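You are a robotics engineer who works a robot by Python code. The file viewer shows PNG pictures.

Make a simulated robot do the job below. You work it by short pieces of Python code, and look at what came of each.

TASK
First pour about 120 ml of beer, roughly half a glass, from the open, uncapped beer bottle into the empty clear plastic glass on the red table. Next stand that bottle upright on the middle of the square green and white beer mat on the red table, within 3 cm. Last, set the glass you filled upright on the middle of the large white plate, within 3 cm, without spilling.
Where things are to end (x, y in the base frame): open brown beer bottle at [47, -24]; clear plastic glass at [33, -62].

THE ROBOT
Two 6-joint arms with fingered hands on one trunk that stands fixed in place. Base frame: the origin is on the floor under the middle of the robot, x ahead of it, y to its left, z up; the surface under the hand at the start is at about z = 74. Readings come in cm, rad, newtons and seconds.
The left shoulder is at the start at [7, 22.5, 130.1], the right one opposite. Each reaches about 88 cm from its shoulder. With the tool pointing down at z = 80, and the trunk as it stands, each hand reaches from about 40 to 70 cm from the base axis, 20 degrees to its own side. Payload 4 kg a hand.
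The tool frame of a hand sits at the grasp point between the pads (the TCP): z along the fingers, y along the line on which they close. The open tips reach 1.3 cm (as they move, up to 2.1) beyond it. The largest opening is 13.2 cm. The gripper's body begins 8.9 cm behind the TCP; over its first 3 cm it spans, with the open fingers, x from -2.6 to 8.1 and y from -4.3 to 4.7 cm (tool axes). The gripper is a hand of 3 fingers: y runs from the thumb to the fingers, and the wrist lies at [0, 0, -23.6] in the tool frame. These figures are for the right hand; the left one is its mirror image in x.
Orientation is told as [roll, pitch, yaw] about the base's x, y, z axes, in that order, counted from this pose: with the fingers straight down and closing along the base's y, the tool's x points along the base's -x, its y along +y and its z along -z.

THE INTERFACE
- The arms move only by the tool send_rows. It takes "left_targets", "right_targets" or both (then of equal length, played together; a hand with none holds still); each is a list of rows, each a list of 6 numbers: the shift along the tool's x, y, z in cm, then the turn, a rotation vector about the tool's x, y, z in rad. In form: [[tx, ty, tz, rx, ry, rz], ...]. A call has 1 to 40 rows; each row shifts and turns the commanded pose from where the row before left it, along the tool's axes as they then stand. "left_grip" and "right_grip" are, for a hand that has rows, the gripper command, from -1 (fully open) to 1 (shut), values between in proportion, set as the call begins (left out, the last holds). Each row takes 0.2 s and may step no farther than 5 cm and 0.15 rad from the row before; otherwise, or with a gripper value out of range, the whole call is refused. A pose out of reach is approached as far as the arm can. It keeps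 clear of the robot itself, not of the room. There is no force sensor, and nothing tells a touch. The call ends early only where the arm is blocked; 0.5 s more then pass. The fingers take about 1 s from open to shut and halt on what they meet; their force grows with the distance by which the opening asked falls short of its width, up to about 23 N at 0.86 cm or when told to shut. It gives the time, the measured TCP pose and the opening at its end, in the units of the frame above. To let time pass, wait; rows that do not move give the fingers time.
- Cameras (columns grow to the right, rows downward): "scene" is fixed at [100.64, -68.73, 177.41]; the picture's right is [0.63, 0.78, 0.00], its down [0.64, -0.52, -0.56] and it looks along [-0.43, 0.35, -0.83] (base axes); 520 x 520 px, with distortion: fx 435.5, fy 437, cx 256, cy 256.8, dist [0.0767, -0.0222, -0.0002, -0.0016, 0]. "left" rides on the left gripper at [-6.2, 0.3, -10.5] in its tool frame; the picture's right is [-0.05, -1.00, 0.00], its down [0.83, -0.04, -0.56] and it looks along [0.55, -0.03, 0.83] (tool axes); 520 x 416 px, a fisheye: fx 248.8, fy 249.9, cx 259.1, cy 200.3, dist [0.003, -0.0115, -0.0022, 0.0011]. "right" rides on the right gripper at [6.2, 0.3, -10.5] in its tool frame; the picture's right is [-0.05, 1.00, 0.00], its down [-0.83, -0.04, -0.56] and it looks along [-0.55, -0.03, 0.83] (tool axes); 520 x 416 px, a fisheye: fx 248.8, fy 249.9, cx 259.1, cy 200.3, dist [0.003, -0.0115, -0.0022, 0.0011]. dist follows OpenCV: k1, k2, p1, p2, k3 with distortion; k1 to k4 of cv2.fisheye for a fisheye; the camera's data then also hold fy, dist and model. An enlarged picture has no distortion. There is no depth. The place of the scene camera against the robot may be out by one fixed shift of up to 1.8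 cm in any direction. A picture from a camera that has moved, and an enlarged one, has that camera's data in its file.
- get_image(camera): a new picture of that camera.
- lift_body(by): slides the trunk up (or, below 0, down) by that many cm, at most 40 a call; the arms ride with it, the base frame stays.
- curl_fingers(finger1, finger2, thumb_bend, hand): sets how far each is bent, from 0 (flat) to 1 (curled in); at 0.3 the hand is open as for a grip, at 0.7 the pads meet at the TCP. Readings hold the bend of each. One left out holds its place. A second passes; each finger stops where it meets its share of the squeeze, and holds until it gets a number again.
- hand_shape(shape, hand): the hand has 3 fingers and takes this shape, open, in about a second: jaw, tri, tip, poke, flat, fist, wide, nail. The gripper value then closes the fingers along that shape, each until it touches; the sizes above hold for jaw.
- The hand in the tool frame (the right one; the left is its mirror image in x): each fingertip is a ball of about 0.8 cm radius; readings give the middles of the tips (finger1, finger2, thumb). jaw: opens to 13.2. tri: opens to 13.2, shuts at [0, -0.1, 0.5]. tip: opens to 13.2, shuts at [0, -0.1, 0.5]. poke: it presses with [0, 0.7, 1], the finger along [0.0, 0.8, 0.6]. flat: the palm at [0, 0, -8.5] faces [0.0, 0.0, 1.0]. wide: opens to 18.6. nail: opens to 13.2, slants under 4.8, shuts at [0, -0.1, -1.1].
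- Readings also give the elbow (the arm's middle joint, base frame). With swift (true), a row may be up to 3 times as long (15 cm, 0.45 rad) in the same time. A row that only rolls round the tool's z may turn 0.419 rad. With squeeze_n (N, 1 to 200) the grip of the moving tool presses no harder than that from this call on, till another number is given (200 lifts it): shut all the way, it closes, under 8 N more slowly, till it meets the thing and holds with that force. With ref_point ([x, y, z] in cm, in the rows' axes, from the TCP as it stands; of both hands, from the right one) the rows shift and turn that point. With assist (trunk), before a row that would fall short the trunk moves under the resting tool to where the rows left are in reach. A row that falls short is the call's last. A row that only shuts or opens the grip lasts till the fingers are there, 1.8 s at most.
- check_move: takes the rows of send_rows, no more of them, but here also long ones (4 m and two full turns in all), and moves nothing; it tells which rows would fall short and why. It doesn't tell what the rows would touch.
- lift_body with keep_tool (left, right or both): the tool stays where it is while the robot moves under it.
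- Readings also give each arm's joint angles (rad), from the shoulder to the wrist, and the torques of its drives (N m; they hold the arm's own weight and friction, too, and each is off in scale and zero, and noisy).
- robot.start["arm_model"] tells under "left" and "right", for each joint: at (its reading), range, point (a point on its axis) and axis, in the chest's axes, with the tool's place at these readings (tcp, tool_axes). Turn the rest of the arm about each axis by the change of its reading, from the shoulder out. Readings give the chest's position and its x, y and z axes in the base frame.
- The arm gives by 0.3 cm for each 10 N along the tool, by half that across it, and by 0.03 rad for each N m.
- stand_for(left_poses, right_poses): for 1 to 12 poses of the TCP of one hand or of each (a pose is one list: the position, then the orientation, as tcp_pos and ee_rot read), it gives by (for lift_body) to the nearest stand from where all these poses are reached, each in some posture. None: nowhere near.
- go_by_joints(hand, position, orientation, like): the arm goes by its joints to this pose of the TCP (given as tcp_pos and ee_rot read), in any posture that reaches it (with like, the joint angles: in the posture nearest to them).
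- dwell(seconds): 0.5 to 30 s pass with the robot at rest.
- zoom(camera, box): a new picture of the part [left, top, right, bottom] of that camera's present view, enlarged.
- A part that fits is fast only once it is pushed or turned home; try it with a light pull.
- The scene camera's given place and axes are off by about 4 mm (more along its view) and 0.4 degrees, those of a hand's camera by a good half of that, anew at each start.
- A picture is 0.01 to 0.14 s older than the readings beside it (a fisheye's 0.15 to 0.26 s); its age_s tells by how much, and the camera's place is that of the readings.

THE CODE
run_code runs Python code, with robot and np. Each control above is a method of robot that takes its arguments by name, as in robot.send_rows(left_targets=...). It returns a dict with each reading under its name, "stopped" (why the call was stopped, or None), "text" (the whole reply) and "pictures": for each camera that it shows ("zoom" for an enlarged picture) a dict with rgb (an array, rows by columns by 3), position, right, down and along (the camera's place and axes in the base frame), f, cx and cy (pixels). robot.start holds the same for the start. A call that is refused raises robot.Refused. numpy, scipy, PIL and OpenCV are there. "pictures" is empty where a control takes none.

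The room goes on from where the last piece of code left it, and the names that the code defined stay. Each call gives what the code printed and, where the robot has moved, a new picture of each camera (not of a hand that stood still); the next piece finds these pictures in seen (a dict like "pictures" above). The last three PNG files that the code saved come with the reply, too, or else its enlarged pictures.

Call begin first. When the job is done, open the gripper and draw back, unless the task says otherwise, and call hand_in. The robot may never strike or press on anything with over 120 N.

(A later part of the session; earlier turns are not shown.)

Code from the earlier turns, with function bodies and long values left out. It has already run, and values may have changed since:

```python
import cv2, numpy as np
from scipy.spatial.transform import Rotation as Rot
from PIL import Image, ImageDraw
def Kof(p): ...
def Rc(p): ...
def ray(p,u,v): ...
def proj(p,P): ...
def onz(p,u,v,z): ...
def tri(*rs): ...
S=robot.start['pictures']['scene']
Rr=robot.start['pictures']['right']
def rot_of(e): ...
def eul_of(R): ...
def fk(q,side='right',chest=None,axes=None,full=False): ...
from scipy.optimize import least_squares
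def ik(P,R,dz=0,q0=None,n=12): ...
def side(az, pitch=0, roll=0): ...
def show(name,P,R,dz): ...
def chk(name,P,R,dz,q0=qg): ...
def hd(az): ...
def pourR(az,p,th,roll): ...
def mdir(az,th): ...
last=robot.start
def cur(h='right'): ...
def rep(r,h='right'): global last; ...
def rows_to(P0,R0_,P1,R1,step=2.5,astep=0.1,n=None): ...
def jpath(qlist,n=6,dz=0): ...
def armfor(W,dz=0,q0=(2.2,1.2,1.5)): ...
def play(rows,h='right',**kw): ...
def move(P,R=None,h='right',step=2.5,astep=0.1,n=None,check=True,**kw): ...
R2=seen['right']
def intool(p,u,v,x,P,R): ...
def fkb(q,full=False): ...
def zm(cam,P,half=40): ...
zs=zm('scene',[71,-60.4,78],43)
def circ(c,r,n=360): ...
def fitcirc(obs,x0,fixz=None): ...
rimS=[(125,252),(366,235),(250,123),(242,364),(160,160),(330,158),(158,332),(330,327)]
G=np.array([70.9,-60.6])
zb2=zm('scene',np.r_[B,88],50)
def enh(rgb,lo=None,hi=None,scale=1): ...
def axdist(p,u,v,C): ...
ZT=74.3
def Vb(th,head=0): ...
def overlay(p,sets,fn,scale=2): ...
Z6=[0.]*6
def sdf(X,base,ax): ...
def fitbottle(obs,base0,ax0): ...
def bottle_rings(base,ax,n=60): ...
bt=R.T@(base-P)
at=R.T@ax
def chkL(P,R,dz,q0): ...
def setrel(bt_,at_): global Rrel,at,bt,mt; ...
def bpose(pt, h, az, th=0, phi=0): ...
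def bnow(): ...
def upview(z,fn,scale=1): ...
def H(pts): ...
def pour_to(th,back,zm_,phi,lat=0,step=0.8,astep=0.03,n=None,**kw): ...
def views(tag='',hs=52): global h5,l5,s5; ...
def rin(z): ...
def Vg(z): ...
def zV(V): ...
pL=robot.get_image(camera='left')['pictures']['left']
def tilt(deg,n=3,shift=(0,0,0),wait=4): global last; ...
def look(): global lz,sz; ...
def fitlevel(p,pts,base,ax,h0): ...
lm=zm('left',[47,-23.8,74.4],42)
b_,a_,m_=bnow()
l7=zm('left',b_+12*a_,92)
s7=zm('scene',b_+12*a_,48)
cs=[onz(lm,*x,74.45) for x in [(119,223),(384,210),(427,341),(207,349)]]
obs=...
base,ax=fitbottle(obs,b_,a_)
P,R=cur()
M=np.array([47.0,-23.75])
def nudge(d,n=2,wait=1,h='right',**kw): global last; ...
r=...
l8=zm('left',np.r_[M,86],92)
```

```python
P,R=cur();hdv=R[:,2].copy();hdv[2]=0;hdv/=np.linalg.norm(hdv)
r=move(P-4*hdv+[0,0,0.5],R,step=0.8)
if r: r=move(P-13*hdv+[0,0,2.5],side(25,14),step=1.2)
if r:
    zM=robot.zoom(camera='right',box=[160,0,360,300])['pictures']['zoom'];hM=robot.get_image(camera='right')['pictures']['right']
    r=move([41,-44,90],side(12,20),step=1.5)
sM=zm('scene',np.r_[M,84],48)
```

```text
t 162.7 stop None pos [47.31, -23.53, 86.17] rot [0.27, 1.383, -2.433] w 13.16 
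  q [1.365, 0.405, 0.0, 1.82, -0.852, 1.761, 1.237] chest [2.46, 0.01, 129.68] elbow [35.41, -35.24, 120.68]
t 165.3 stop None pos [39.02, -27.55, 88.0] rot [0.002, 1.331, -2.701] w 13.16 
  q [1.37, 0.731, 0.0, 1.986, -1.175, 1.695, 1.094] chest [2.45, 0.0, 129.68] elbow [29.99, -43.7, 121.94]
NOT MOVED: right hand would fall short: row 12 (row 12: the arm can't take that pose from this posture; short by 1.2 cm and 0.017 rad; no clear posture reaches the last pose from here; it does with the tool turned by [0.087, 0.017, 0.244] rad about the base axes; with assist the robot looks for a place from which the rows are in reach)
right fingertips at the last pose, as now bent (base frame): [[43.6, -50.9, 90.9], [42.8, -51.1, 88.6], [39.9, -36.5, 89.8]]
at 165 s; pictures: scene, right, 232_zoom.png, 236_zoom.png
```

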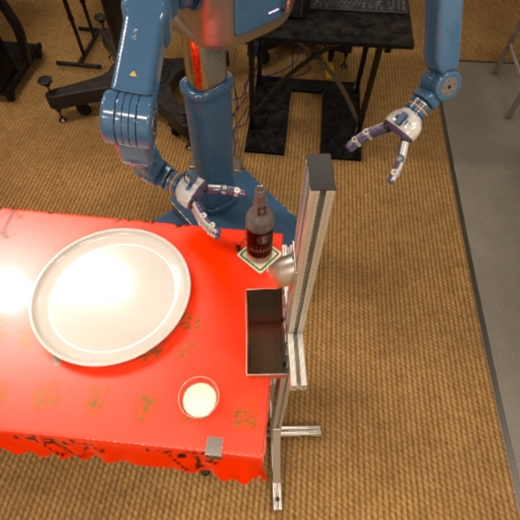

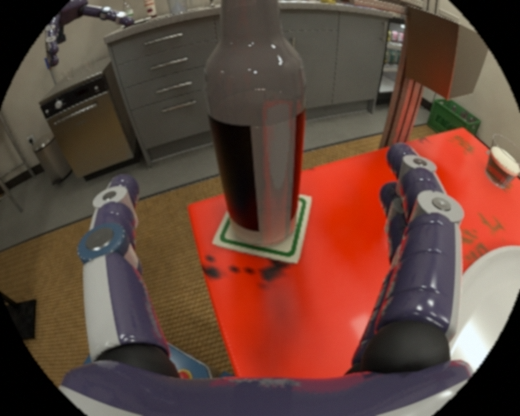

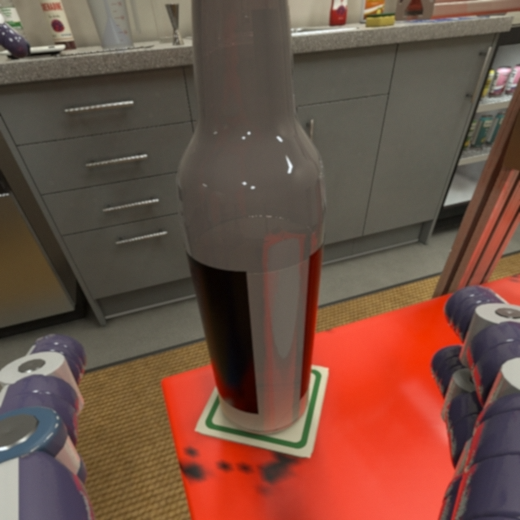

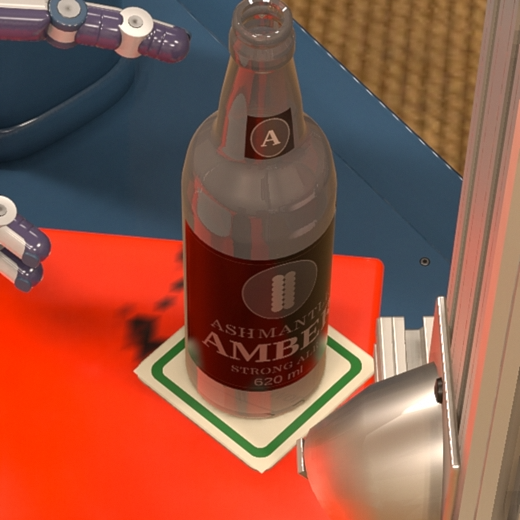

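```python
for dz in [-3,-6,-9]:
    for p in [30,38]:
        for az in [-25,-35]: chk('glass p%d az%d'%(p,az),np.r_[G,79.1],side(az,p),dz)
        chk('mid p%d'%p,[52,-62,85],side(-45,p),dz)
        for az in [-65,-80]:
            chk('plate p%d az%d'%(p,az),[33,-62,80],side(az,p),dz)
            chk('  back',np.array([33,-62,80])-8*side(az,p)[:,2],side(az,p),dz)
    print()
pS=robot.zoom(camera='scene',box=[10,200,210,400])['pictures']['zoom']
Image.fromarray(pS['rgb']).resize((1040,1040),Image.BICUBIC).save('a.png')
```

```text
glass p30 az-25 dz -3 [ 1.2   0.51  0.    0.56 -0.33  0.39  2.01] elbow [ 32. -38. 114.] err 0.0 0.00
glass p30 az-35 dz -3 [1.22 0.45 0.   0.58 0.23 0.36 1.57] elbow [ 33. -37. 114.] err 0.0 0.00
mid p30 dz -3 [1.79 0.86 0.   1.64 0.03 0.97 1.38] elbow [ 28. -47. 129.] err 0.0 0.00
plate p30 az-65 dz -3 [1.56 0.93 0.   1.86 0.18 1.33 1.64] elbow [ 26. -48. 124.] err 0.0 0.00
  back dz -3 [1.65 0.98 0.   2.14 0.17 1.57 1.59] elbow [ 25. -49. 126.] err 0.0 0.00
plate p30 az-80 dz -3 [1.58 0.77 0.   1.8  0.57 1.24 1.71] elbow [ 30. -45. 124.] err 0.0 0.00
  back dz -3 [1.68 0.68 0.   2.06 0.66 1.4  1.78] elbow [ 32. -43. 127.] err 0.0 0.00
glass p38 az-25 dz -3 [ 1.25  0.52  0.    0.55 -0.7   0.22  2.34] elbow [ 33. -38. 115.] err 0.0 0.00
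glass p38 az-35 dz -3 [1.27 0.47 0.   0.57 0.26 0.16 1.52] elbow [ 34. -37. 116.] err 0.0 0.00
mid p38 dz -3 [1.9  0.93 0.   1.65 0.1  0.78 1.22] elbow [ 26. -48. 130.] err 0.0 0.00
plate p38 az-65 dz -3 [1.75 1.15 0.   1.9  0.1  1.17 1.4 ] elbow [ 21. -52. 126.] err 0.0 0.00
  back dz -3 [ 2.03  1.57  0.    2.19 -0.02  1.44  0.95] elbow [  8. -55. 124.] err 0.1 0.03
plate p38 az-80 dz -3 [1.71 0.93 0.   1.85 0.49 1.13 1.55] elbow [ 27. -48. 127.] err 0.0 0.00
  back dz -3 [1.89 0.98 0.   2.12 0.52 1.35 1.51] elbow [ 25. -49. 130.] err 0.0 0.00

glass p30 az-25 dz -6 [ 1.37  0.54  0.    0.77 -0.32  0.45  1.9 ] elbow [ 34. -39. 116.] err 0.0 0.00
glass p30 az-35 dz -6 [1.38 0.48 0.   0.79 0.18 0.42 1.55] elbow [ 35. -37. 116.] err 0.0 0.00
mid p30 dz -6 [1.93 0.97 0.   1.72 0.02 0.97 1.22] elbow [ 25. -49. 128.] err 0.0 0.00
plate p30 az-65 dz -6 [1.74 1.14 0.   1.95 0.08 1.37 1.42] elbow [ 21. -52. 123.] err 0.0 0.00
  back dz -6 [ 1.88  1.34  0.    2.23 -0.01  1.6   1.22] elbow [ 15. -54. 123.] err 0.0 0.00
plate p30 az-80 dz -6 [1.71 0.89 0.   1.9  0.51 1.31 1.59] elbow [ 28. -48. 124.] err 0.0 0.00
  back dz -6 [1.81 0.81 0.   2.15 0.61 1.48 1.67] elbow [ 29. -46. 126.] err 0.0 0.00
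glass p38 az-25 dz -6 [ 1.42  0.55  0.    0.75 -0.56  0.26  2.11] elbow [ 34. -39. 117.] err 0.0 0.00
glass p38 az-35 dz -6 [1.43 0.5  0.   0.76 0.22 0.22 1.48] elbow [ 35. -38. 117.] err 0.0 0.00
mid p38 dz -6 [2.05 1.05 0.   1.72 0.14 0.78 1.02] elbow [ 23. -50. 129.] err 0.0 0.00
plate p38 az-65 dz -6 [2.08 1.57 0.   1.98 0.01 1.23 0.91] elbow [  9. -55. 121.] err 0.1 0.02
  back dz -6 [2.08 1.57 0.   2.24 0.01 1.58 0.91] elbow [  9. -55. 121.] err 0.5 0.12
plate p38 az-80 dz -6 [1.89 1.1  0.   1.93 0.45 1.21 1.36] elbow [ 22. -51. 126.] err 0.0 0.00
  back dz -6 [2.09 1.24 0.   2.2  0.45 1.48 1.24] elbow [ 18. -53. 127.] err 0.0 0.00

glass p30 az-25 dz -9 [ 1.5   0.58  0.    0.92 -0.31  0.47  1.81] elbow [ 34. -40. 116.] err 0.0 0.00
glass p30 az-35 dz -9 [1.51 0.51 0.   0.93 0.16 0.46 1.5 ] elbow [ 35. -38. 116.] err 0.0 0.00
mid p30 dz -9 [2.1  1.1  0.   1.8  0.04 0.96 1.02] elbow [ 21. -51. 126.] err 0.0 0.00
plate p30 az-65 dz -9 [ 2.06  1.57  0.    2.04 -0.09  1.39  0.95] elbow [  9. -55. 118.] err 0.1 0.02
  back dz -9 [ 2.04  1.57  0.    2.29 -0.1   1.69  0.94] elbow [  8. -55. 118.] err 0.3 0.07
plate p30 az-80 dz -9 [1.88 1.06 0.   1.99 0.44 1.39 1.42] elbow [ 23. -51. 123.] err 0.0 0.00
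  back dz -9 [1.96 0.98 0.   2.23 0.54 1.58 1.5 ] elbow [ 25. -49. 125.] err 0.0 0.00
glass p38 az-25 dz -9 [ 1.55  0.59  0.    0.89 -0.49  0.27  1.96] elbow [ 34. -40. 118.] err 0.0 0.00
glass p38 az-35 dz -9 [1.56 0.53 0.   0.9  0.24 0.25 1.39] elbow [ 35. -39. 118.] err 0.0 0.00
mid p38 dz -9 [2.24 1.19 0.   1.79 0.21 0.8  0.76] elbow [ 18. -52. 126.] err 0.0 0.00
plate p38 az-65 dz -9 [2.13 1.57 0.   2.03 0.05 1.37 0.86] elbow [  9. -55. 119.] err 0.5 0.11
  back dz -9 [2.14 1.57 0.   2.29 0.05 1.71 0.86] elbow [  9. -55. 119.] err 0.8 0.19
plate p38 az-80 dz -9 [2.19 1.48 0.   2.02 0.33 1.37 0.96] elbow [ 11. -55. 120.] err 0.0 0.00
  back dz -9 [2.33 1.57 0.   2.26 0.33 1.68 0.88] elbow [  9. -55. 119.] err 0.2 0.04
at 165 s; pictures: a.png
```

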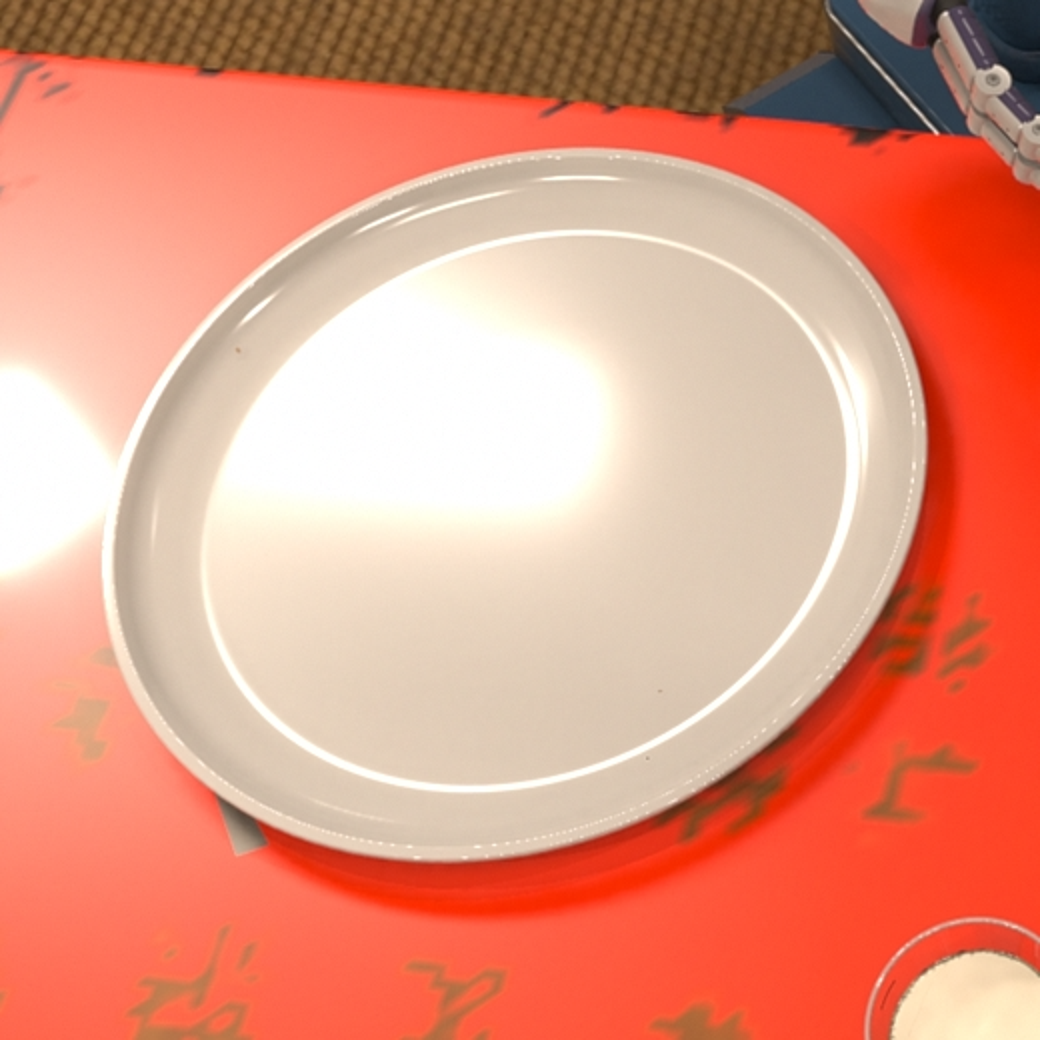

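```python
rimP=H([(103,565),(927,440),(595,148),(445,862),(240,290),(830,228),(790,730),(200,780)])
print('rim',fitcirc([(pS,rimP),(Rr,[(62,70),(271,60),(165,181),(100,153),(235,150)]),(R2,[(96,60),(366,50),(232,180),(135,145),(325,143)])],[33,-62,77,19]))
print('rim S+L',fitcirc([(pS,rimP),(l7,H([(152,430),(764,495),(350,381),(250,497),(730,528)]))],[33,-62,77,19]))
inn=H([(204,560),(853,450),(590,232),(470,790),(300,355),(770,290),(740,680),(280,725)])
for z in (74.6,75.2,75.8): print(z,fitcirc([(pS,inn)],[33,-62,z,15],fixz=z))
r=move([42,-40,89],side(8,18),step=1.5)
if r: r=move([52,-52,88],side(-22,28),step=1.5)
if r:
    r=rep(robot.lift_body(by=-3.8))
    Rgl=side(-28,30)
    r=move(np.r_[G,79.0]-11*Rgl[:,2],Rgl,step=1.2)
zg3=zm('right',np.r_[G,78],70)
```

```text
rim (array([ 32.795, -61.842,  76.698,  20.44 ]), np.float64(1.2918522450450212))
rim S+L (array([ 32.738, -62.041,  76.445,  20.426]), np.float64(0.6763626749163265))
74.6 (array([ 32.307, -62.055,  74.6  ,  16.213]), np.float64(0.20420383362402816))
75.2 (array([ 32.705, -62.094,  75.2  ,  16.118]), np.float64(0.20301213015048525))
75.8 (array([ 33.104, -62.133,  75.8  ,  16.024]), np.float64(0.20182043198352062))
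t 167.6 stop None pos [42.32, -39.76, 88.89] rot [-0.016, 1.252, -3.015] w 13.16 
  q [1.611, 1.124, 0.0, 1.967, -1.166, 1.368, 1.194] chest [2.46, -0.03, 129.75] elbow [21.45, -51.52, 127.23]
t 170.7 stop None pos [51.74, -52.07, 87.98] rot [0.001, 1.083, 2.762] w 13.16 
  q [1.792, 0.93, 0.0, 1.824, -0.428, 1.124, 1.34] chest [2.51, 0.0, 129.75] elbow [26.37, -48.4, 130.8]
t 171.8 stop None pos [51.66, -52.02, 84.31] rot [-0.001, 1.085, 2.763] w 13.16 
  q [1.794, 0.93, 0.0, 1.824, -0.426, 1.122, 1.34] chest [2.41, -0.06, 125.93] elbow [26.7, -48.35, 127.43]
t 174.2 stop None pos [62.6, -56.08, 84.53] rot [0.002, 1.044, 2.652] w 13.16 
  q [1.731, 0.667, 0.0, 1.456, -0.14, 0.808, 1.506] chest [2.45, 0.04, 125.95] elbow [32.48, -42.32, 126.94]
at 174 s; pictures: scene, right, left, 247_zoom.png
```

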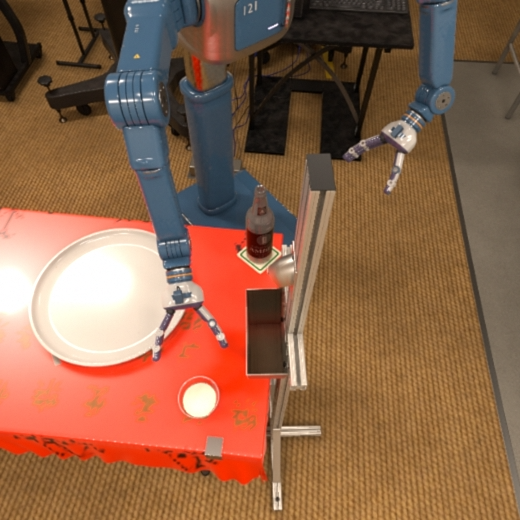

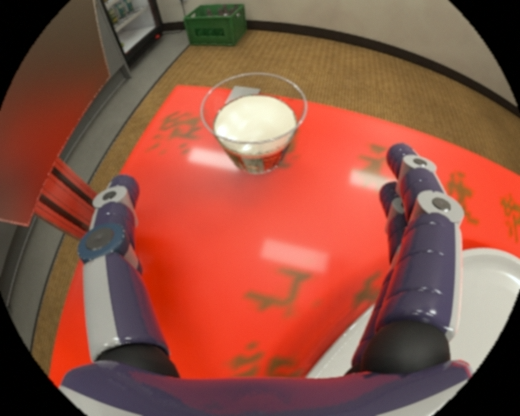

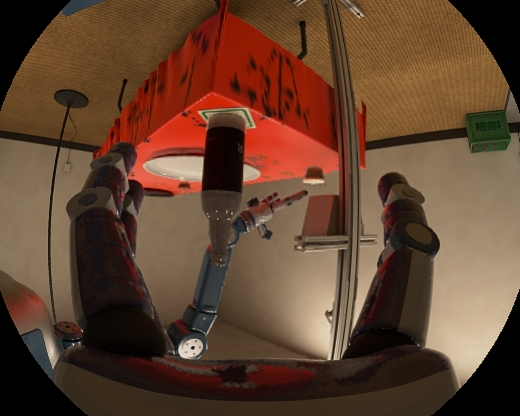

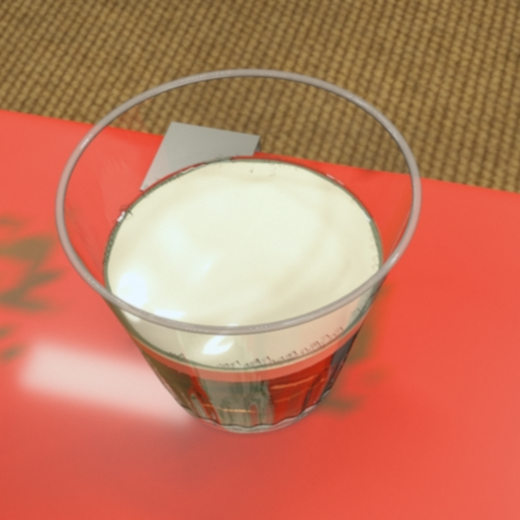

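```python
rim3=[(61,215),(417,200),(250,73),(230,330),(115,115),(365,110),(105,295),(370,284)]
for z in (80.8,81.0,81.2): print(fitcirc([(zg3,rim3)],[71,-60,z,4.3],fixz=z))
print(fitcirc([(zg3,rim3),(zs,rimS)],[71,-60,81,4.3]))
r=move(np.r_[G,79.0]-4*Rgl[:,2],Rgl,step=1.0)
h9=robot.get_image(camera='right')['pictures']['right']
zg4=zm('right',np.r_[G,80],90)
overlay(zg4,[(circ(np.r_[G,81.2],4.31,90),'cyan')],'a.png',1)
```

```text
(array([ 71.749, -60.529,  80.8  ,   4.415]), np.float64(0.06920556239814069))
(array([ 71.546, -60.432,  81.   ,   4.353]), np.float64(0.06823900429718144))
(array([ 71.344, -60.334,  81.2  ,   4.291]), np.float64(0.06727245135698645))
(array([ 71.049, -60.483,  81.373,   4.283]), np.float64(0.320037561852315))
t 176.6 stop None pos [67.64, -59.16, 80.86] rot [0.002, 1.044, 2.653] w 13.16 
  q [1.485, 0.555, 0.0, 1.031, -0.143, 0.602, 1.703] chest [2.44, 0.05, 125.95] elbow [34.09, -39.59, 120.95]
at 177 s; pictures: scene, right, a.png
```

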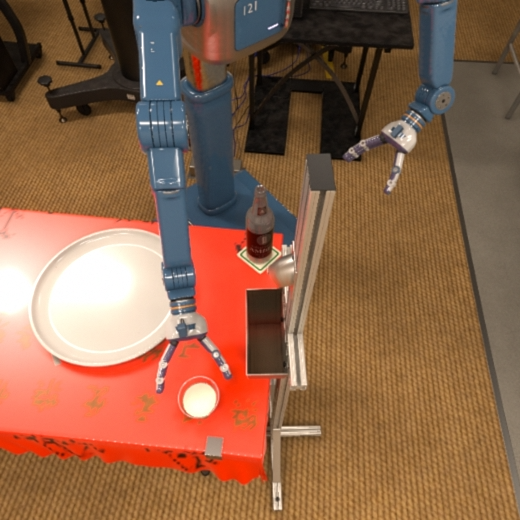

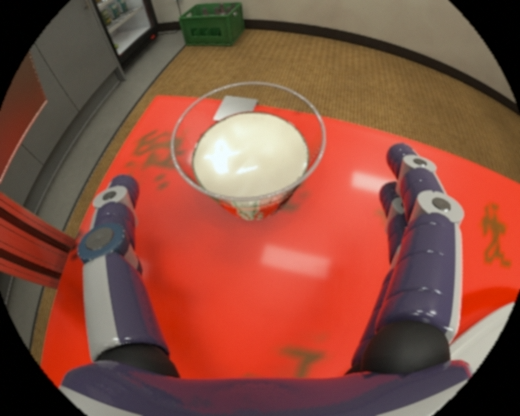

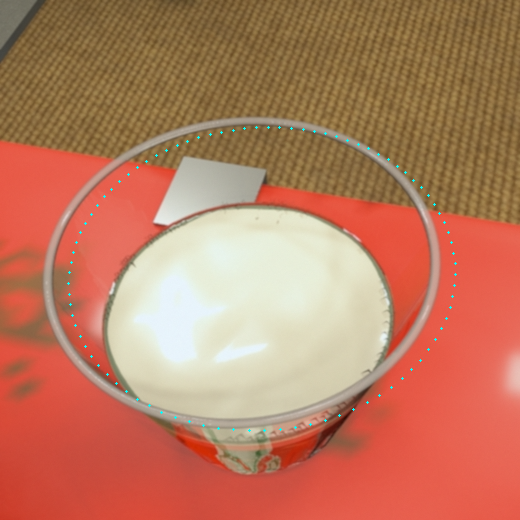

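```python
rim4=[(49,280),(436,262),(255,122),(240,423),(110,168),(385,170),(100,385),(385,368)]
print(fitcirc([(zg4,rim4),(zg3,rim3)],[71,-60,81.2,4.3]),fitcirc([(zg4,rim4)],[71,-60,81.2,4.3],fixz=81.2))
G2=np.array([71.25,-60.3])
r=move(np.r_[G2,78.75]-0.15*hd(-28),Rgl,step=0.7)
r=play([Z6]*3,right_grip=-0.42)
print(r['right_fingertips'])
P,R=cur();tips=P+np.array(r['right_fingertips'])@R.T;print(tips,np.linalg.norm(tips[:,:2]-G2,axis=1)-0.82-(2.72+0.25*(tips[:,2]-74.7)))
s9=zm('scene',np.r_[G2,79],43);l9=zm('left',np.r_[G2,79],42);upview(l9,'a.png',2);Image.fromarray(s9['rgb']).save('b.png')
```

```text
(array([ 70.878, -60.11 ,  81.661,   4.148]), np.float64(0.0673835785409782)) (array([ 71.266, -60.274,  81.2  ,   4.338]), np.float64(0.06973775950800132))
t 178.5 stop None pos [71.31, -60.3, 78.77] rot [-0.003, 1.05, 2.654] w 13.16 
  q [1.239, 0.487, 0.0, 0.592, -0.15, 0.387, 1.864] chest [2.44, 0.04, 125.95] elbow [32.91, -37.39, 114.04]
t 180.5 stop None pos [71.31, -60.27, 78.78] rot [0.001, 1.05, 2.652] w 9.28 
  q [1.239, 0.487, 0.0, 0.592, -0.147, 0.389, 1.861] chest [2.43, 0.05, 125.95] elbow [32.91, -37.39, 114.04]
[[1.18, 5.43, 0.52], [-1.18, 5.52, 0.66], [0.09, -5.53, 0.48]]
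[[ 69.668 -65.549  79.548]
 [ 68.697 -65.133  77.431]
 [ 74.322 -55.609  78.616]] [0.73  1.243 1.088]
at 181 s; pictures: scene, right, a.png, b.png
```

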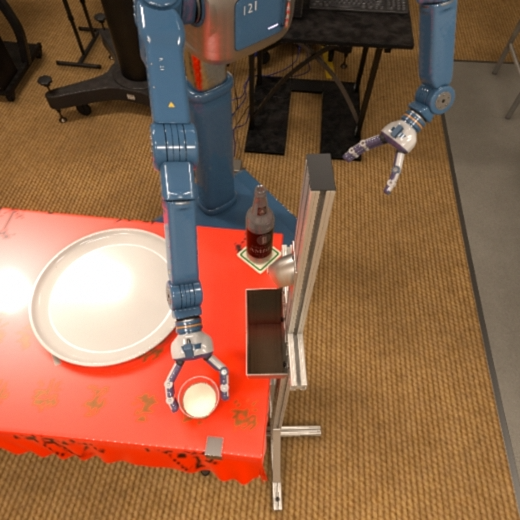

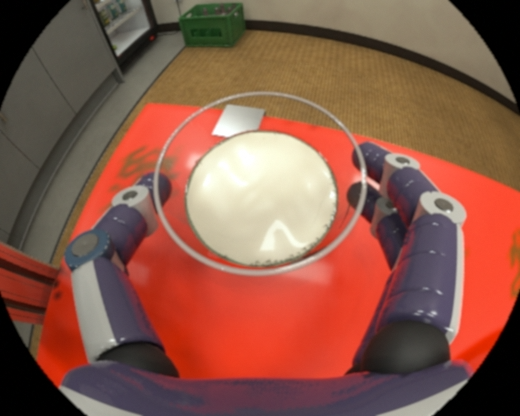

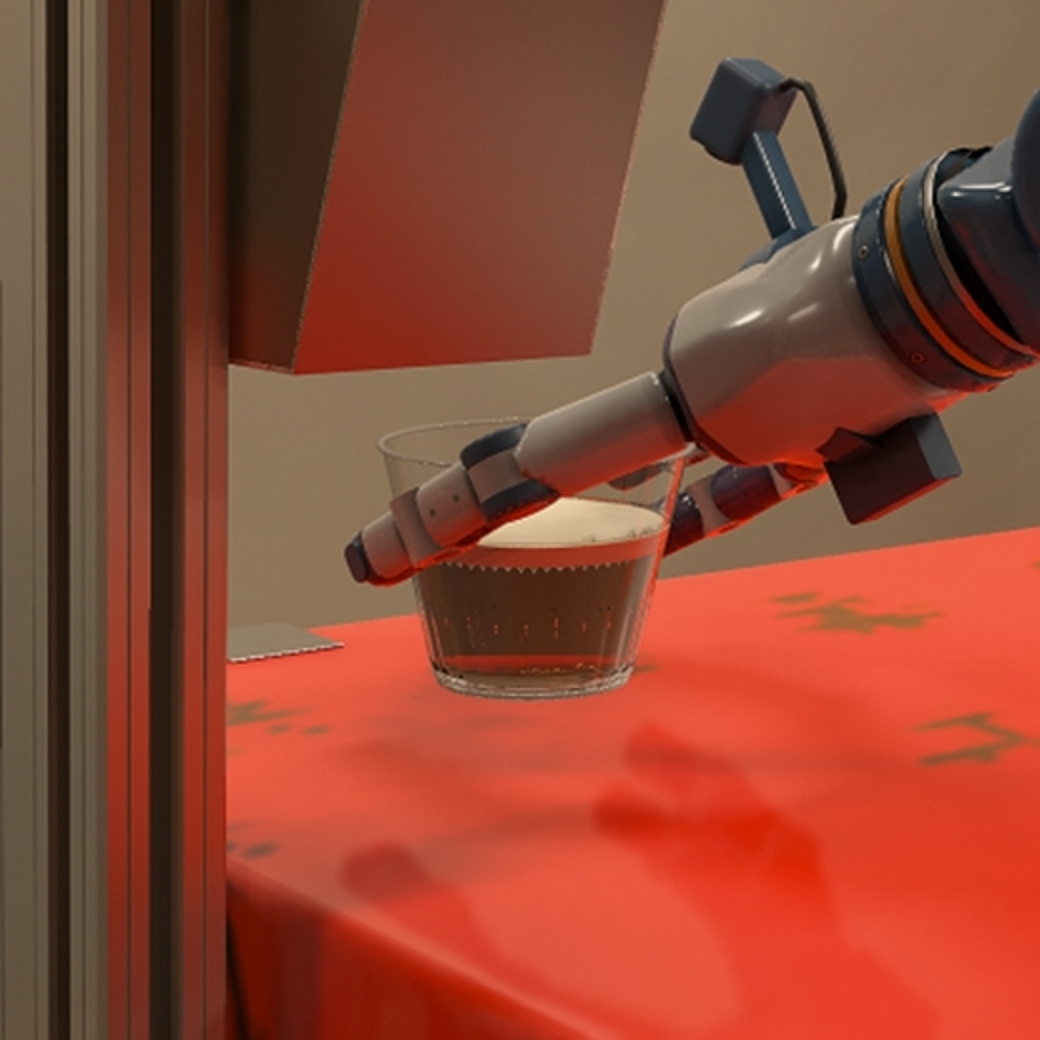

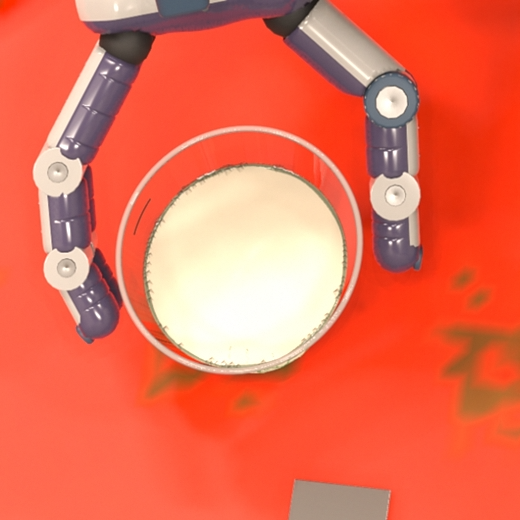

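```python
h10=seen['right']
r=play([Z6]*8,right_grip=1,squeeze_n=5)
print(r['right_fingertips'],r['right_bend'])
s10=zm('scene',np.r_[G2,79],43);l10=zm('left',np.r_[G2,79],42);upview(l10,'a.png',1.5);Image.fromarray(s10['rgb']).save('b.png')
```

```text
t 184.1 stop None pos [71.3, -60.29, 78.77] rot [0.005, 1.05, 2.655] w 7.02 
  q [1.239, 0.487, 0.0, 0.592, -0.143, 0.389, 1.857] chest [2.44, 0.05, 125.95] elbow [32.91, -37.39, 114.04]
[[1.21, 4.22, 0.59], [-1.18, 3.93, 0.55], [-0.01, -4.7, 0.43]] [0.49, 0.51, 0.48]
at 184 s; pictures: scene, right, a.png, b.png
```

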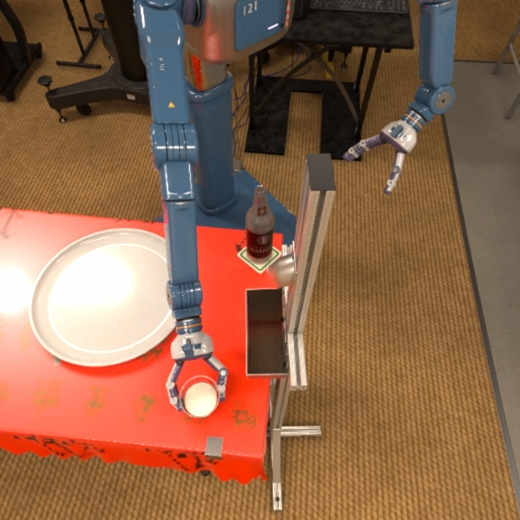

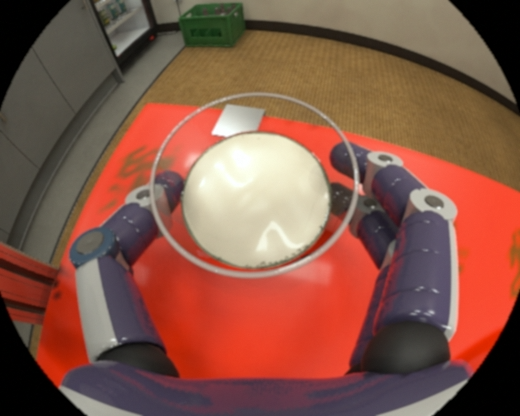

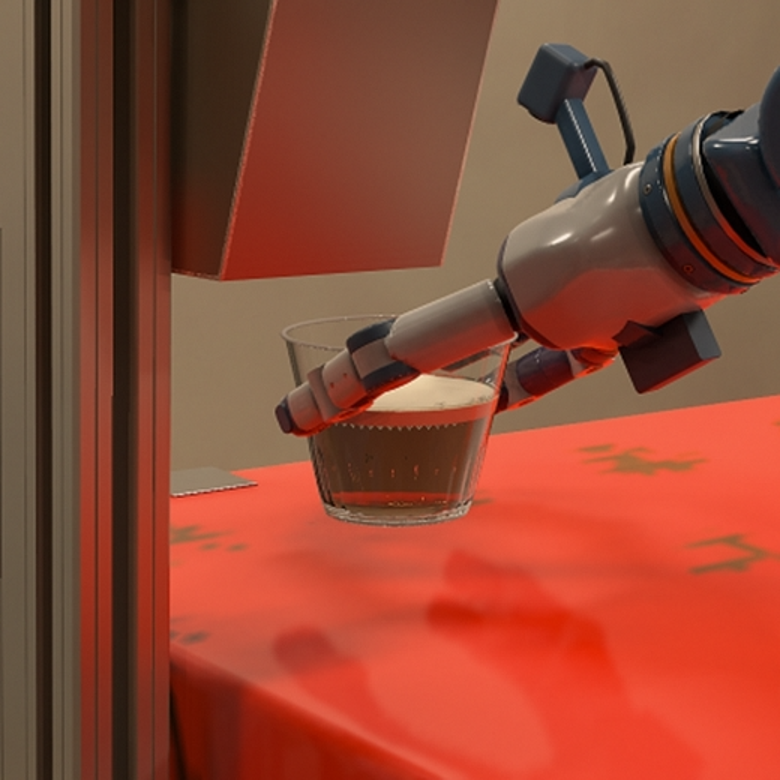

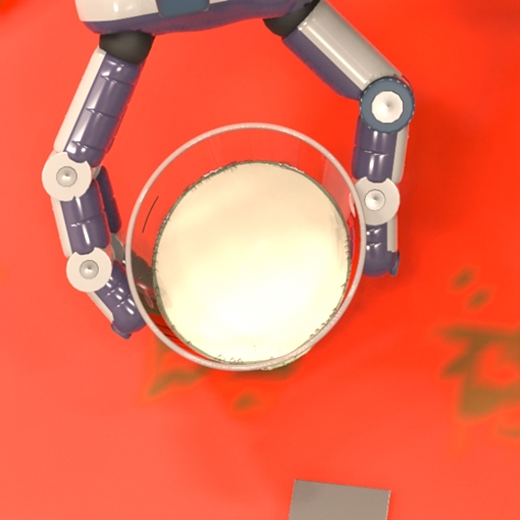

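```python
Pq,Rq=cur();h11=seen['right']
r=nudge([0,0,1.2],n=6,wait=5);rep(r);print(r['right_fingertips'])
s11=zm('scene',np.r_[G2,79],43);l11=zm('left',np.r_[G2,79],42);upview(l11,'a.png',1.5);Image.fromarray(s11['rgb']).save('b.png')
```

```text
t 186.3 stop None pos [71.16, -60.22, 79.89] rot [0.0, 1.05, 2.652] w 7.02 
  q [1.326, 0.503, 0.0, 0.716, -0.147, 0.433, 1.813] chest [2.46, 0.03, 125.95] elbow [33.69, -38.38, 116.29]
[[1.21, 4.22, 0.59], [-1.2, 3.84, 0.59], [-0.01, -4.7, 0.43]]
at 186 s; pictures: scene, right, a.png, b.png
```

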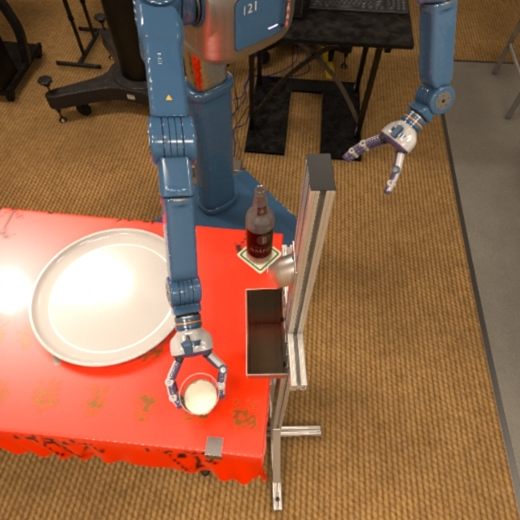

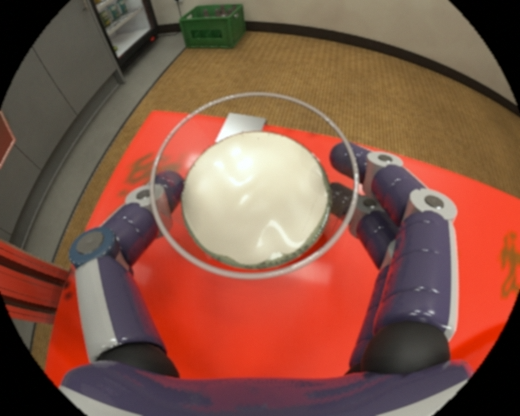

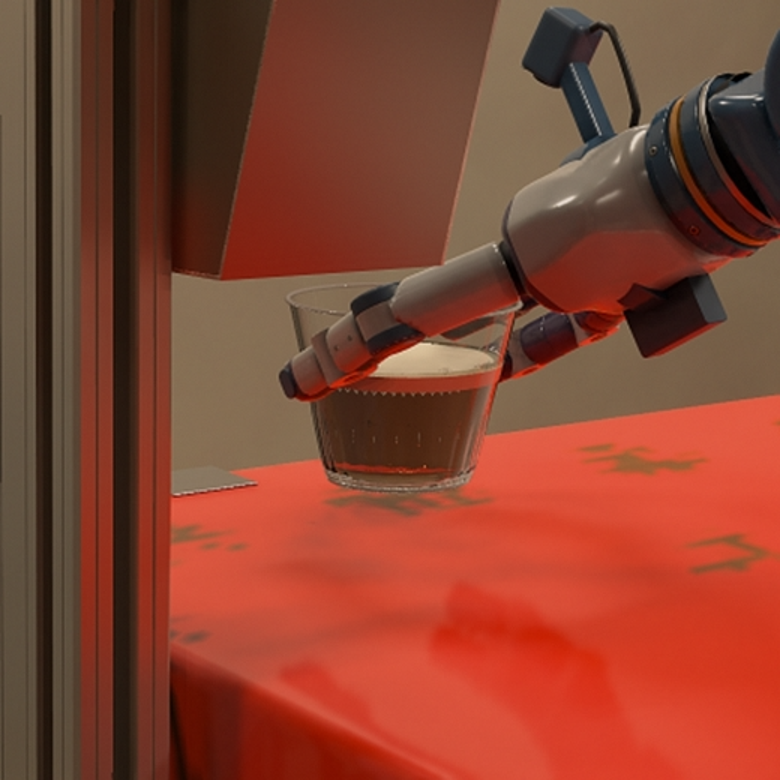

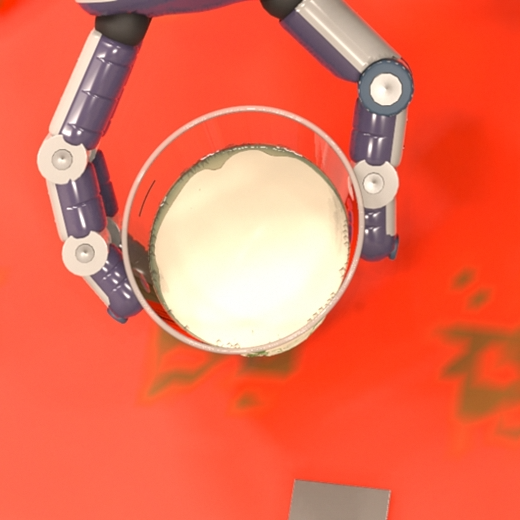

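```python
def smooth(P1,R1,n,h='right'):
    P0,R0_=cur(h);rv=Rot.from_matrix(R0_.T@R1).as_rotvec();d=np.array(P1,float)-P0
    s=np.linspace(0,1,n+1);s=s*s*(3-2*s);rows=[];R=R0_.copy()
    for ds in np.diff(s):
        rows.append([float(x) for x in np.r_[R.T@d*ds,rv*ds]]);R=R@Rot.from_rotvec(rv*ds).as_matrix()
    t=robot.check_move(**{h+'_targets':rows})['text']
    if 'every row is in reach' not in t: print('NOT MOVED',t);return None
    return play(rows,h)
gt=Rq.T@(np.r_[G2+0.2*mdir(-28,90)[:2],ZT]-Pq);print('glass base in tool',gt)
def gpose(base,az):
    R=Rot.from_rotvec([0,0,np.radians(az+28)]).as_matrix()@Rq;return np.array(base,float)-R@gt,R
PL=np.array([32.9,-62.0])
r=smooth(*gpose([69.5,-60.8,79.3],-30),12)
if r: r=smooth(*gpose([52,-62,79.5],-48),26)
print(last['right_fingertips'])
```

```text
glass base in tool [-3.897 -0.179  2.189]
t 189.6 stop None pos [69.55, -60.99, 83.82] rot [0.008, 1.048, 2.628] w 6.89 
  q [1.536, 0.571, 0.0, 0.991, -0.112, 0.517, 1.665] chest [2.46, 0.03, 125.95] elbow [34.0, -40.03, 121.92]
t 195.9 stop None pos [51.89, -61.91, 84.01] rot [0.011, 1.05, 2.308] w 6.85 
  q [1.777, 0.813, 0.0, 1.637, 0.12, 1.0, 1.401] chest [2.43, 0.03, 125.95] elbow [29.4, -46.09, 127.5]
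[[1.28, 4.2, 0.48], [-1.2, 3.84, 0.59], [-0.01, -4.68, 0.34]]
at 196 s; pictures: scene, right
```

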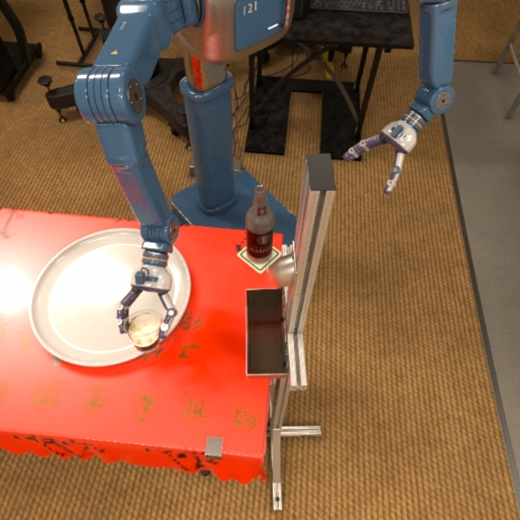

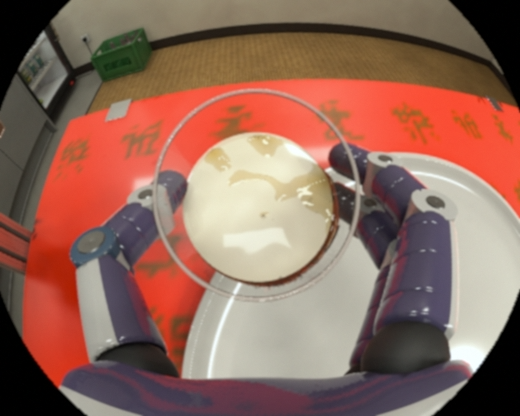

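```python
P,R=cur();gb=P+R@gt
s12=zm('scene',gb+[0,0,4],43);l12=zm('left',gb+[0,0,4],42);h12=robot.get_image(camera='right')['pictures']['right']
upview(l12,'a.png',1.5);Image.fromarray(s12['rgb']).save('b.png')
overlay(h12,[(circ(gb+[0,0,6.9],4.31,90),'cyan')],'c.png',2)
print(last['right_fingertips'],last['right_bend'])
```

```text
[[1.28, 4.2, 0.48], [-1.2, 3.84, 0.59], [-0.01, -4.68, 0.34]] [0.5, 0.51, 0.48]
at 199 s; pictures: a.png, b.png, c.png
```

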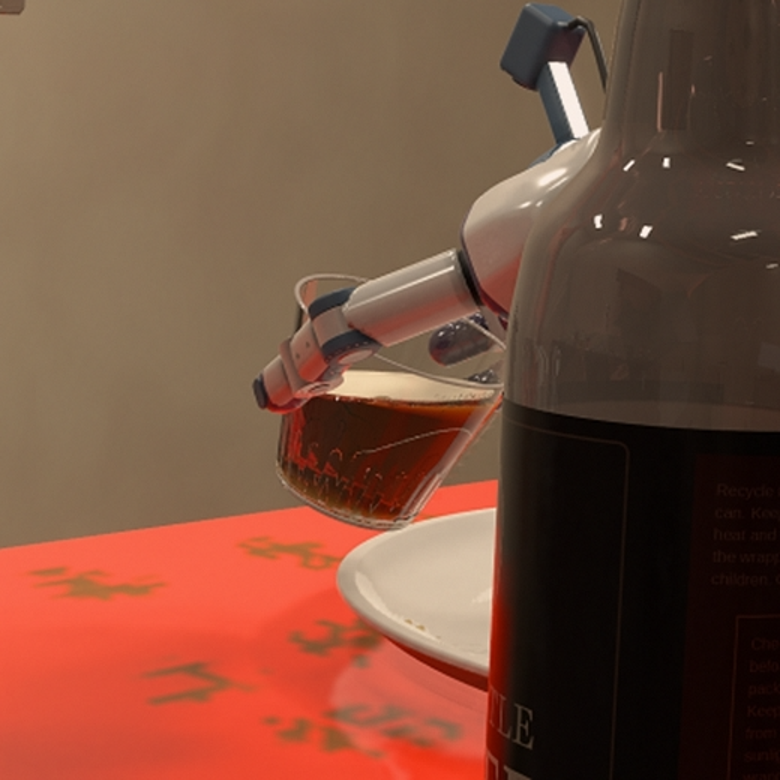

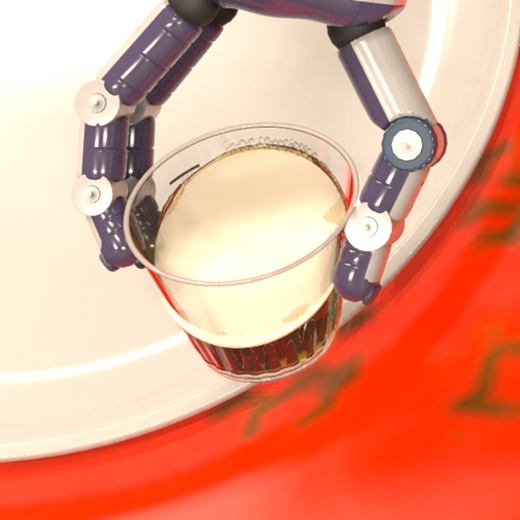

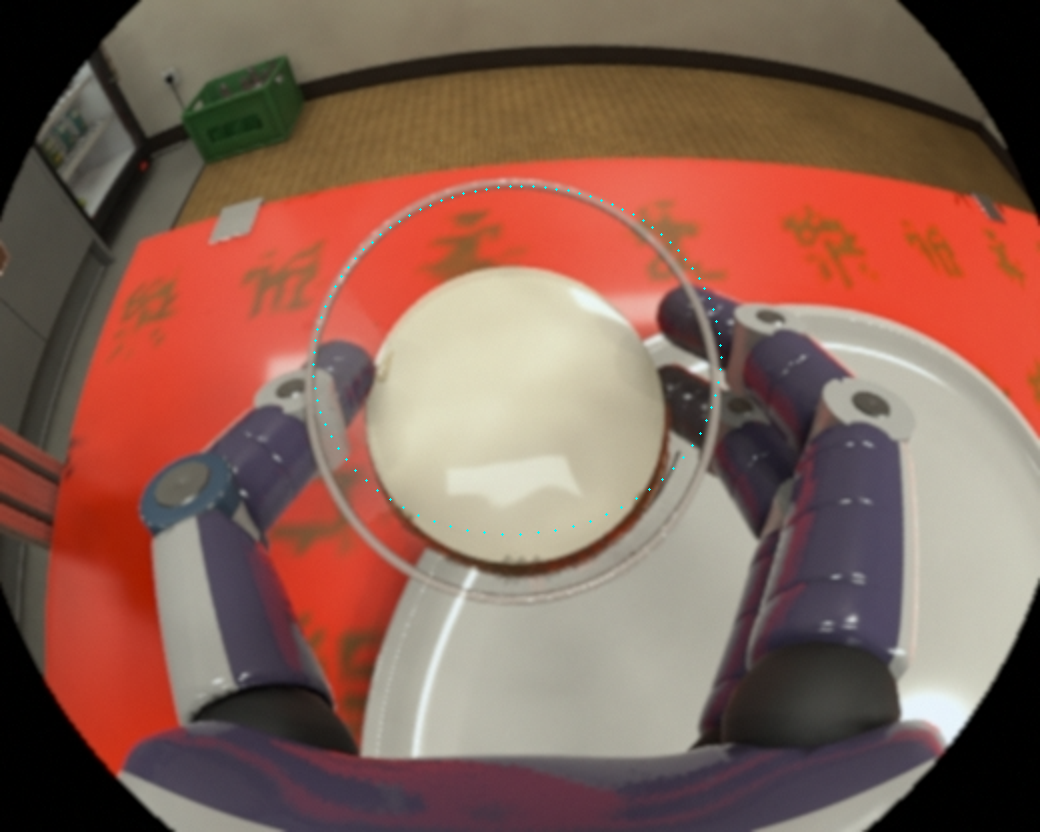

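```python
P0,R0_=cur();R1=side(-54,55);rv=Rot.from_matrix(R0_.T@R1).as_rotvec();d=np.array([-1.5,0.5,-0.3])
s=np.linspace(0,1,10);s=s*s*(3-2*s);rows=[];R=R0_.copy()
for ds in np.diff(s):
    rows.append([float(x) for x in np.r_[R.T@d*ds,rv*ds]]);R=R@Rot.from_rotvec(rv*ds).as_matrix()
r=rep(robot.send_rows(right_targets=rows));print(r['right_fingertips'])
u,v=proj(l12 if False else seen.get('left',None) or pL,[0,0,0])[0] if False else (0,0)
u,v=proj(S,cur()[0])[0]
s13=robot.zoom(camera='scene',box=[int(u-43),int(v-43),int(u+43),int(v+43)])['pictures']['zoom']
l13=zm('left',cur()[0],42);upview(l13,'a.png',1.5);Image.fromarray(s13['rgb']).save('b.png')
for dz in [-4,0]:
  for p in [55,65]:
    for az in [-75,-90,-105]: chk('plate p%d az%d'%(p,az),[33,-62,80.5],side(az,p),dz,np.array(last['right_joint angles']))
```

```text
t 203.9 stop None pos [50.41, -61.48, 83.71] rot [-0.001, 0.613, 2.192] w 6.86 
  q [2.039, 0.953, 0.0, 1.604, 0.688, 0.513, 0.771] chest [2.45, 0.03, 125.95] elbow [24.94, -48.91, 131.58]
[[1.28, 4.2, 0.48], [-1.2, 3.84, 0.59], [-0.01, -4.68, 0.34]]
plate p55 az-75 dz -4 [2.26 1.57 0.   1.89 0.5  1.1  0.68] elbow [  9. -55. 124.] err 0.4 0.07
plate p55 az-90 dz -4 [2.16 1.35 0.   1.84 0.74 1.01 0.96] elbow [ 15. -54. 128.] err 0.0 0.00
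plate p55 az-105 dz -4 [2.02 1.09 0.   1.74 1.07 0.9  1.17] elbow [ 22. -51. 130.] err 0.0 0.00
plate p65 az-75 dz -4 [2.36 1.57 0.   1.79 0.81 1.05 0.41] elbow [  9. -55. 124.] err 0.7 0.14
plate p65 az-90 dz -4 [2.39 1.57 0.   1.77 0.89 1.07 0.57] elbow [  9. -55. 124.] err 0.3 0.05
plate p65 az-105 dz -4 [2.25 1.38 0.   1.72 1.1  0.95 0.84] elbow [ 14. -54. 128.] err 0.0 0.00
plate p55 az-75 dz 0 [1.92 1.24 0.   1.8  0.45 0.81 1.13] elbow [ 18. -53. 131.] err 0.0 0.00
plate p55 az-90 dz 0 [1.85 1.05 0.   1.74 0.76 0.77 1.3 ] elbow [ 23. -50. 132.] err 0.0 0.00
plate p55 az-105 dz 0 [1.8  0.92 0.   1.64 1.12 0.73 1.32] elbow [ 27. -48. 132.] err 0.0 0.00
plate p65 az-75 dz 0 [2.23 1.57 0.   1.74 0.72 0.8  0.49] elbow [  9. -55. 128.] err 0.0 0.01
plate p65 az-90 dz 0 [2.   1.24 0.   1.7  0.92 0.67 0.92] elbow [ 18. -53. 132.] err 0.0 0.00
plate p65 az-105 dz 0 [1.93 1.1  0.   1.62 1.2  0.64 1.04] elbow [ 22. -51. 132.] err 0.0 0.00
at 204 s; pictures: scene, right, a.png, b.png
```

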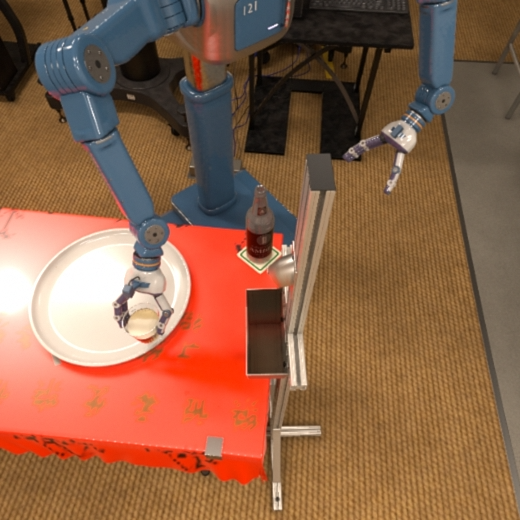

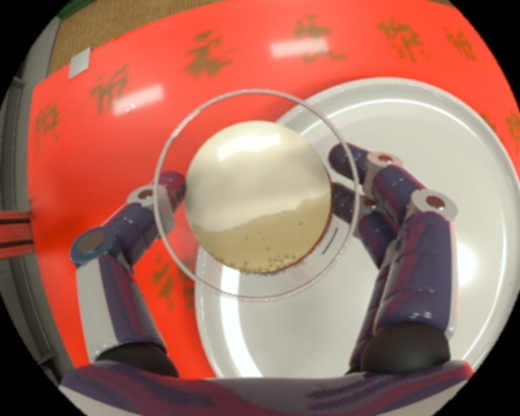

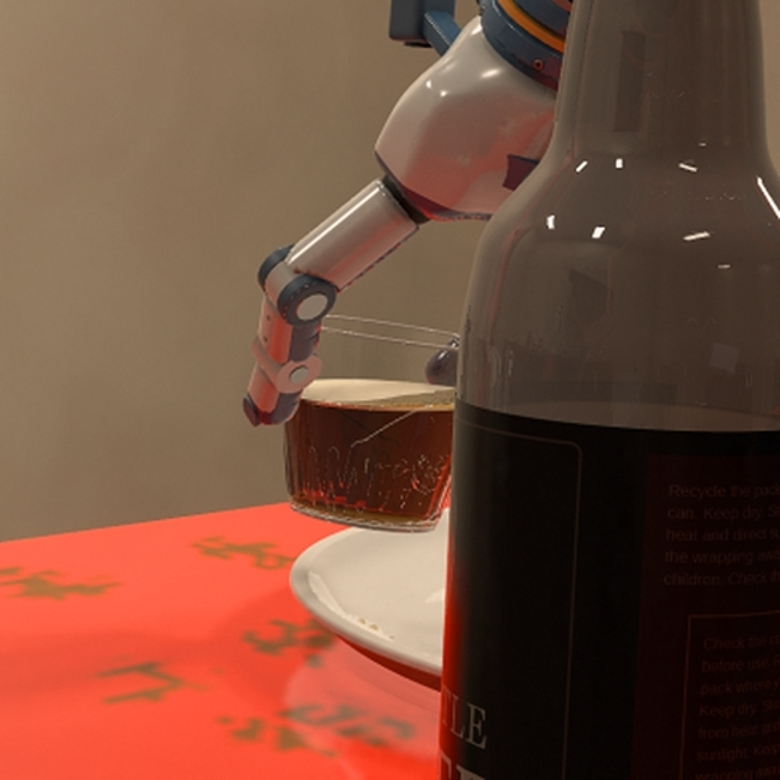

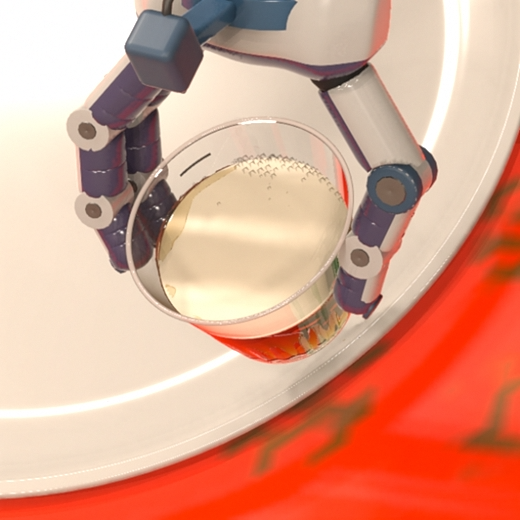

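```python
h13=seen['right']
def fitrim(obs,c0,n0=(0,0,1)):
    def un(x): n=np.array([x[3],x[4],1.]);return x[:3],n/np.linalg.norm(n)
    def f(x):
        c,n=un(x);res=[]
        for k,(p,pts) in enumerate(obs):
            for u,v in pts:
                o,d=ray(p,u,v)
                if k==1: o=o+np.array([x[5],x[6],0])
                Q=o+d*((c-o)@n)/(d@n);res.append(np.linalg.norm(Q-c)-4.31)
        return np.r_[res,x[5]*.3,x[6]*.3]
    s=least_squares(f,np.r_[c0,n0[0],n0[1],0,0]);print(s.fun.round(2),s.x[5:]);return un(s.x)
hr=[(155,192),(360,195),(255,90),(258,299),(185,122),(330,122),(185,272),(333,268)]
sr=[(128,243),(352,200),(260,118),(222,324),(170,155),(325,140),(155,299),(315,283)]
c,n=fitrim([(h13,hr),(s13,sr)],cur()[0]+[0,0,2.5]);P,R=cur()
print(c,n,np.degrees(np.arccos(n[2])),'tool',R.T@(c-P),R.T@n,'head',n@hd(-54),n@mdir(-54,90))
print(onz(l13,519-405/1.5,519-625/1.5,76.3))
hz=robot.zoom(camera='right',box=[170,230,290,350])['pictures']['zoom']
Image.fromarray(hz['rgb']).save('b.png')
overlay(l13,[(circ(c,4.31,60),'cyan')],'a.png',1)
```

```text
[-0.05 -0.06  0.07 -0.04 -0.03 -0.02  0.07  0.02  0.01 -0.04  0.    0.01  0.02 -0.04 -0.08  0.01  0.1   0.06] [0.349 0.212]
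[ 50.061 -61.113  86.16 ] [-0.079 -0.066  0.995] 5.894918172034294 tool [ 1.     0.068 -2.292] [ 0.578  0.102 -0.809] head 0.006857069824603063 -0.10247514923876393
[ 49.467 -54.662  76.3  ]
at 207 s; pictures: b.png, a.png
```

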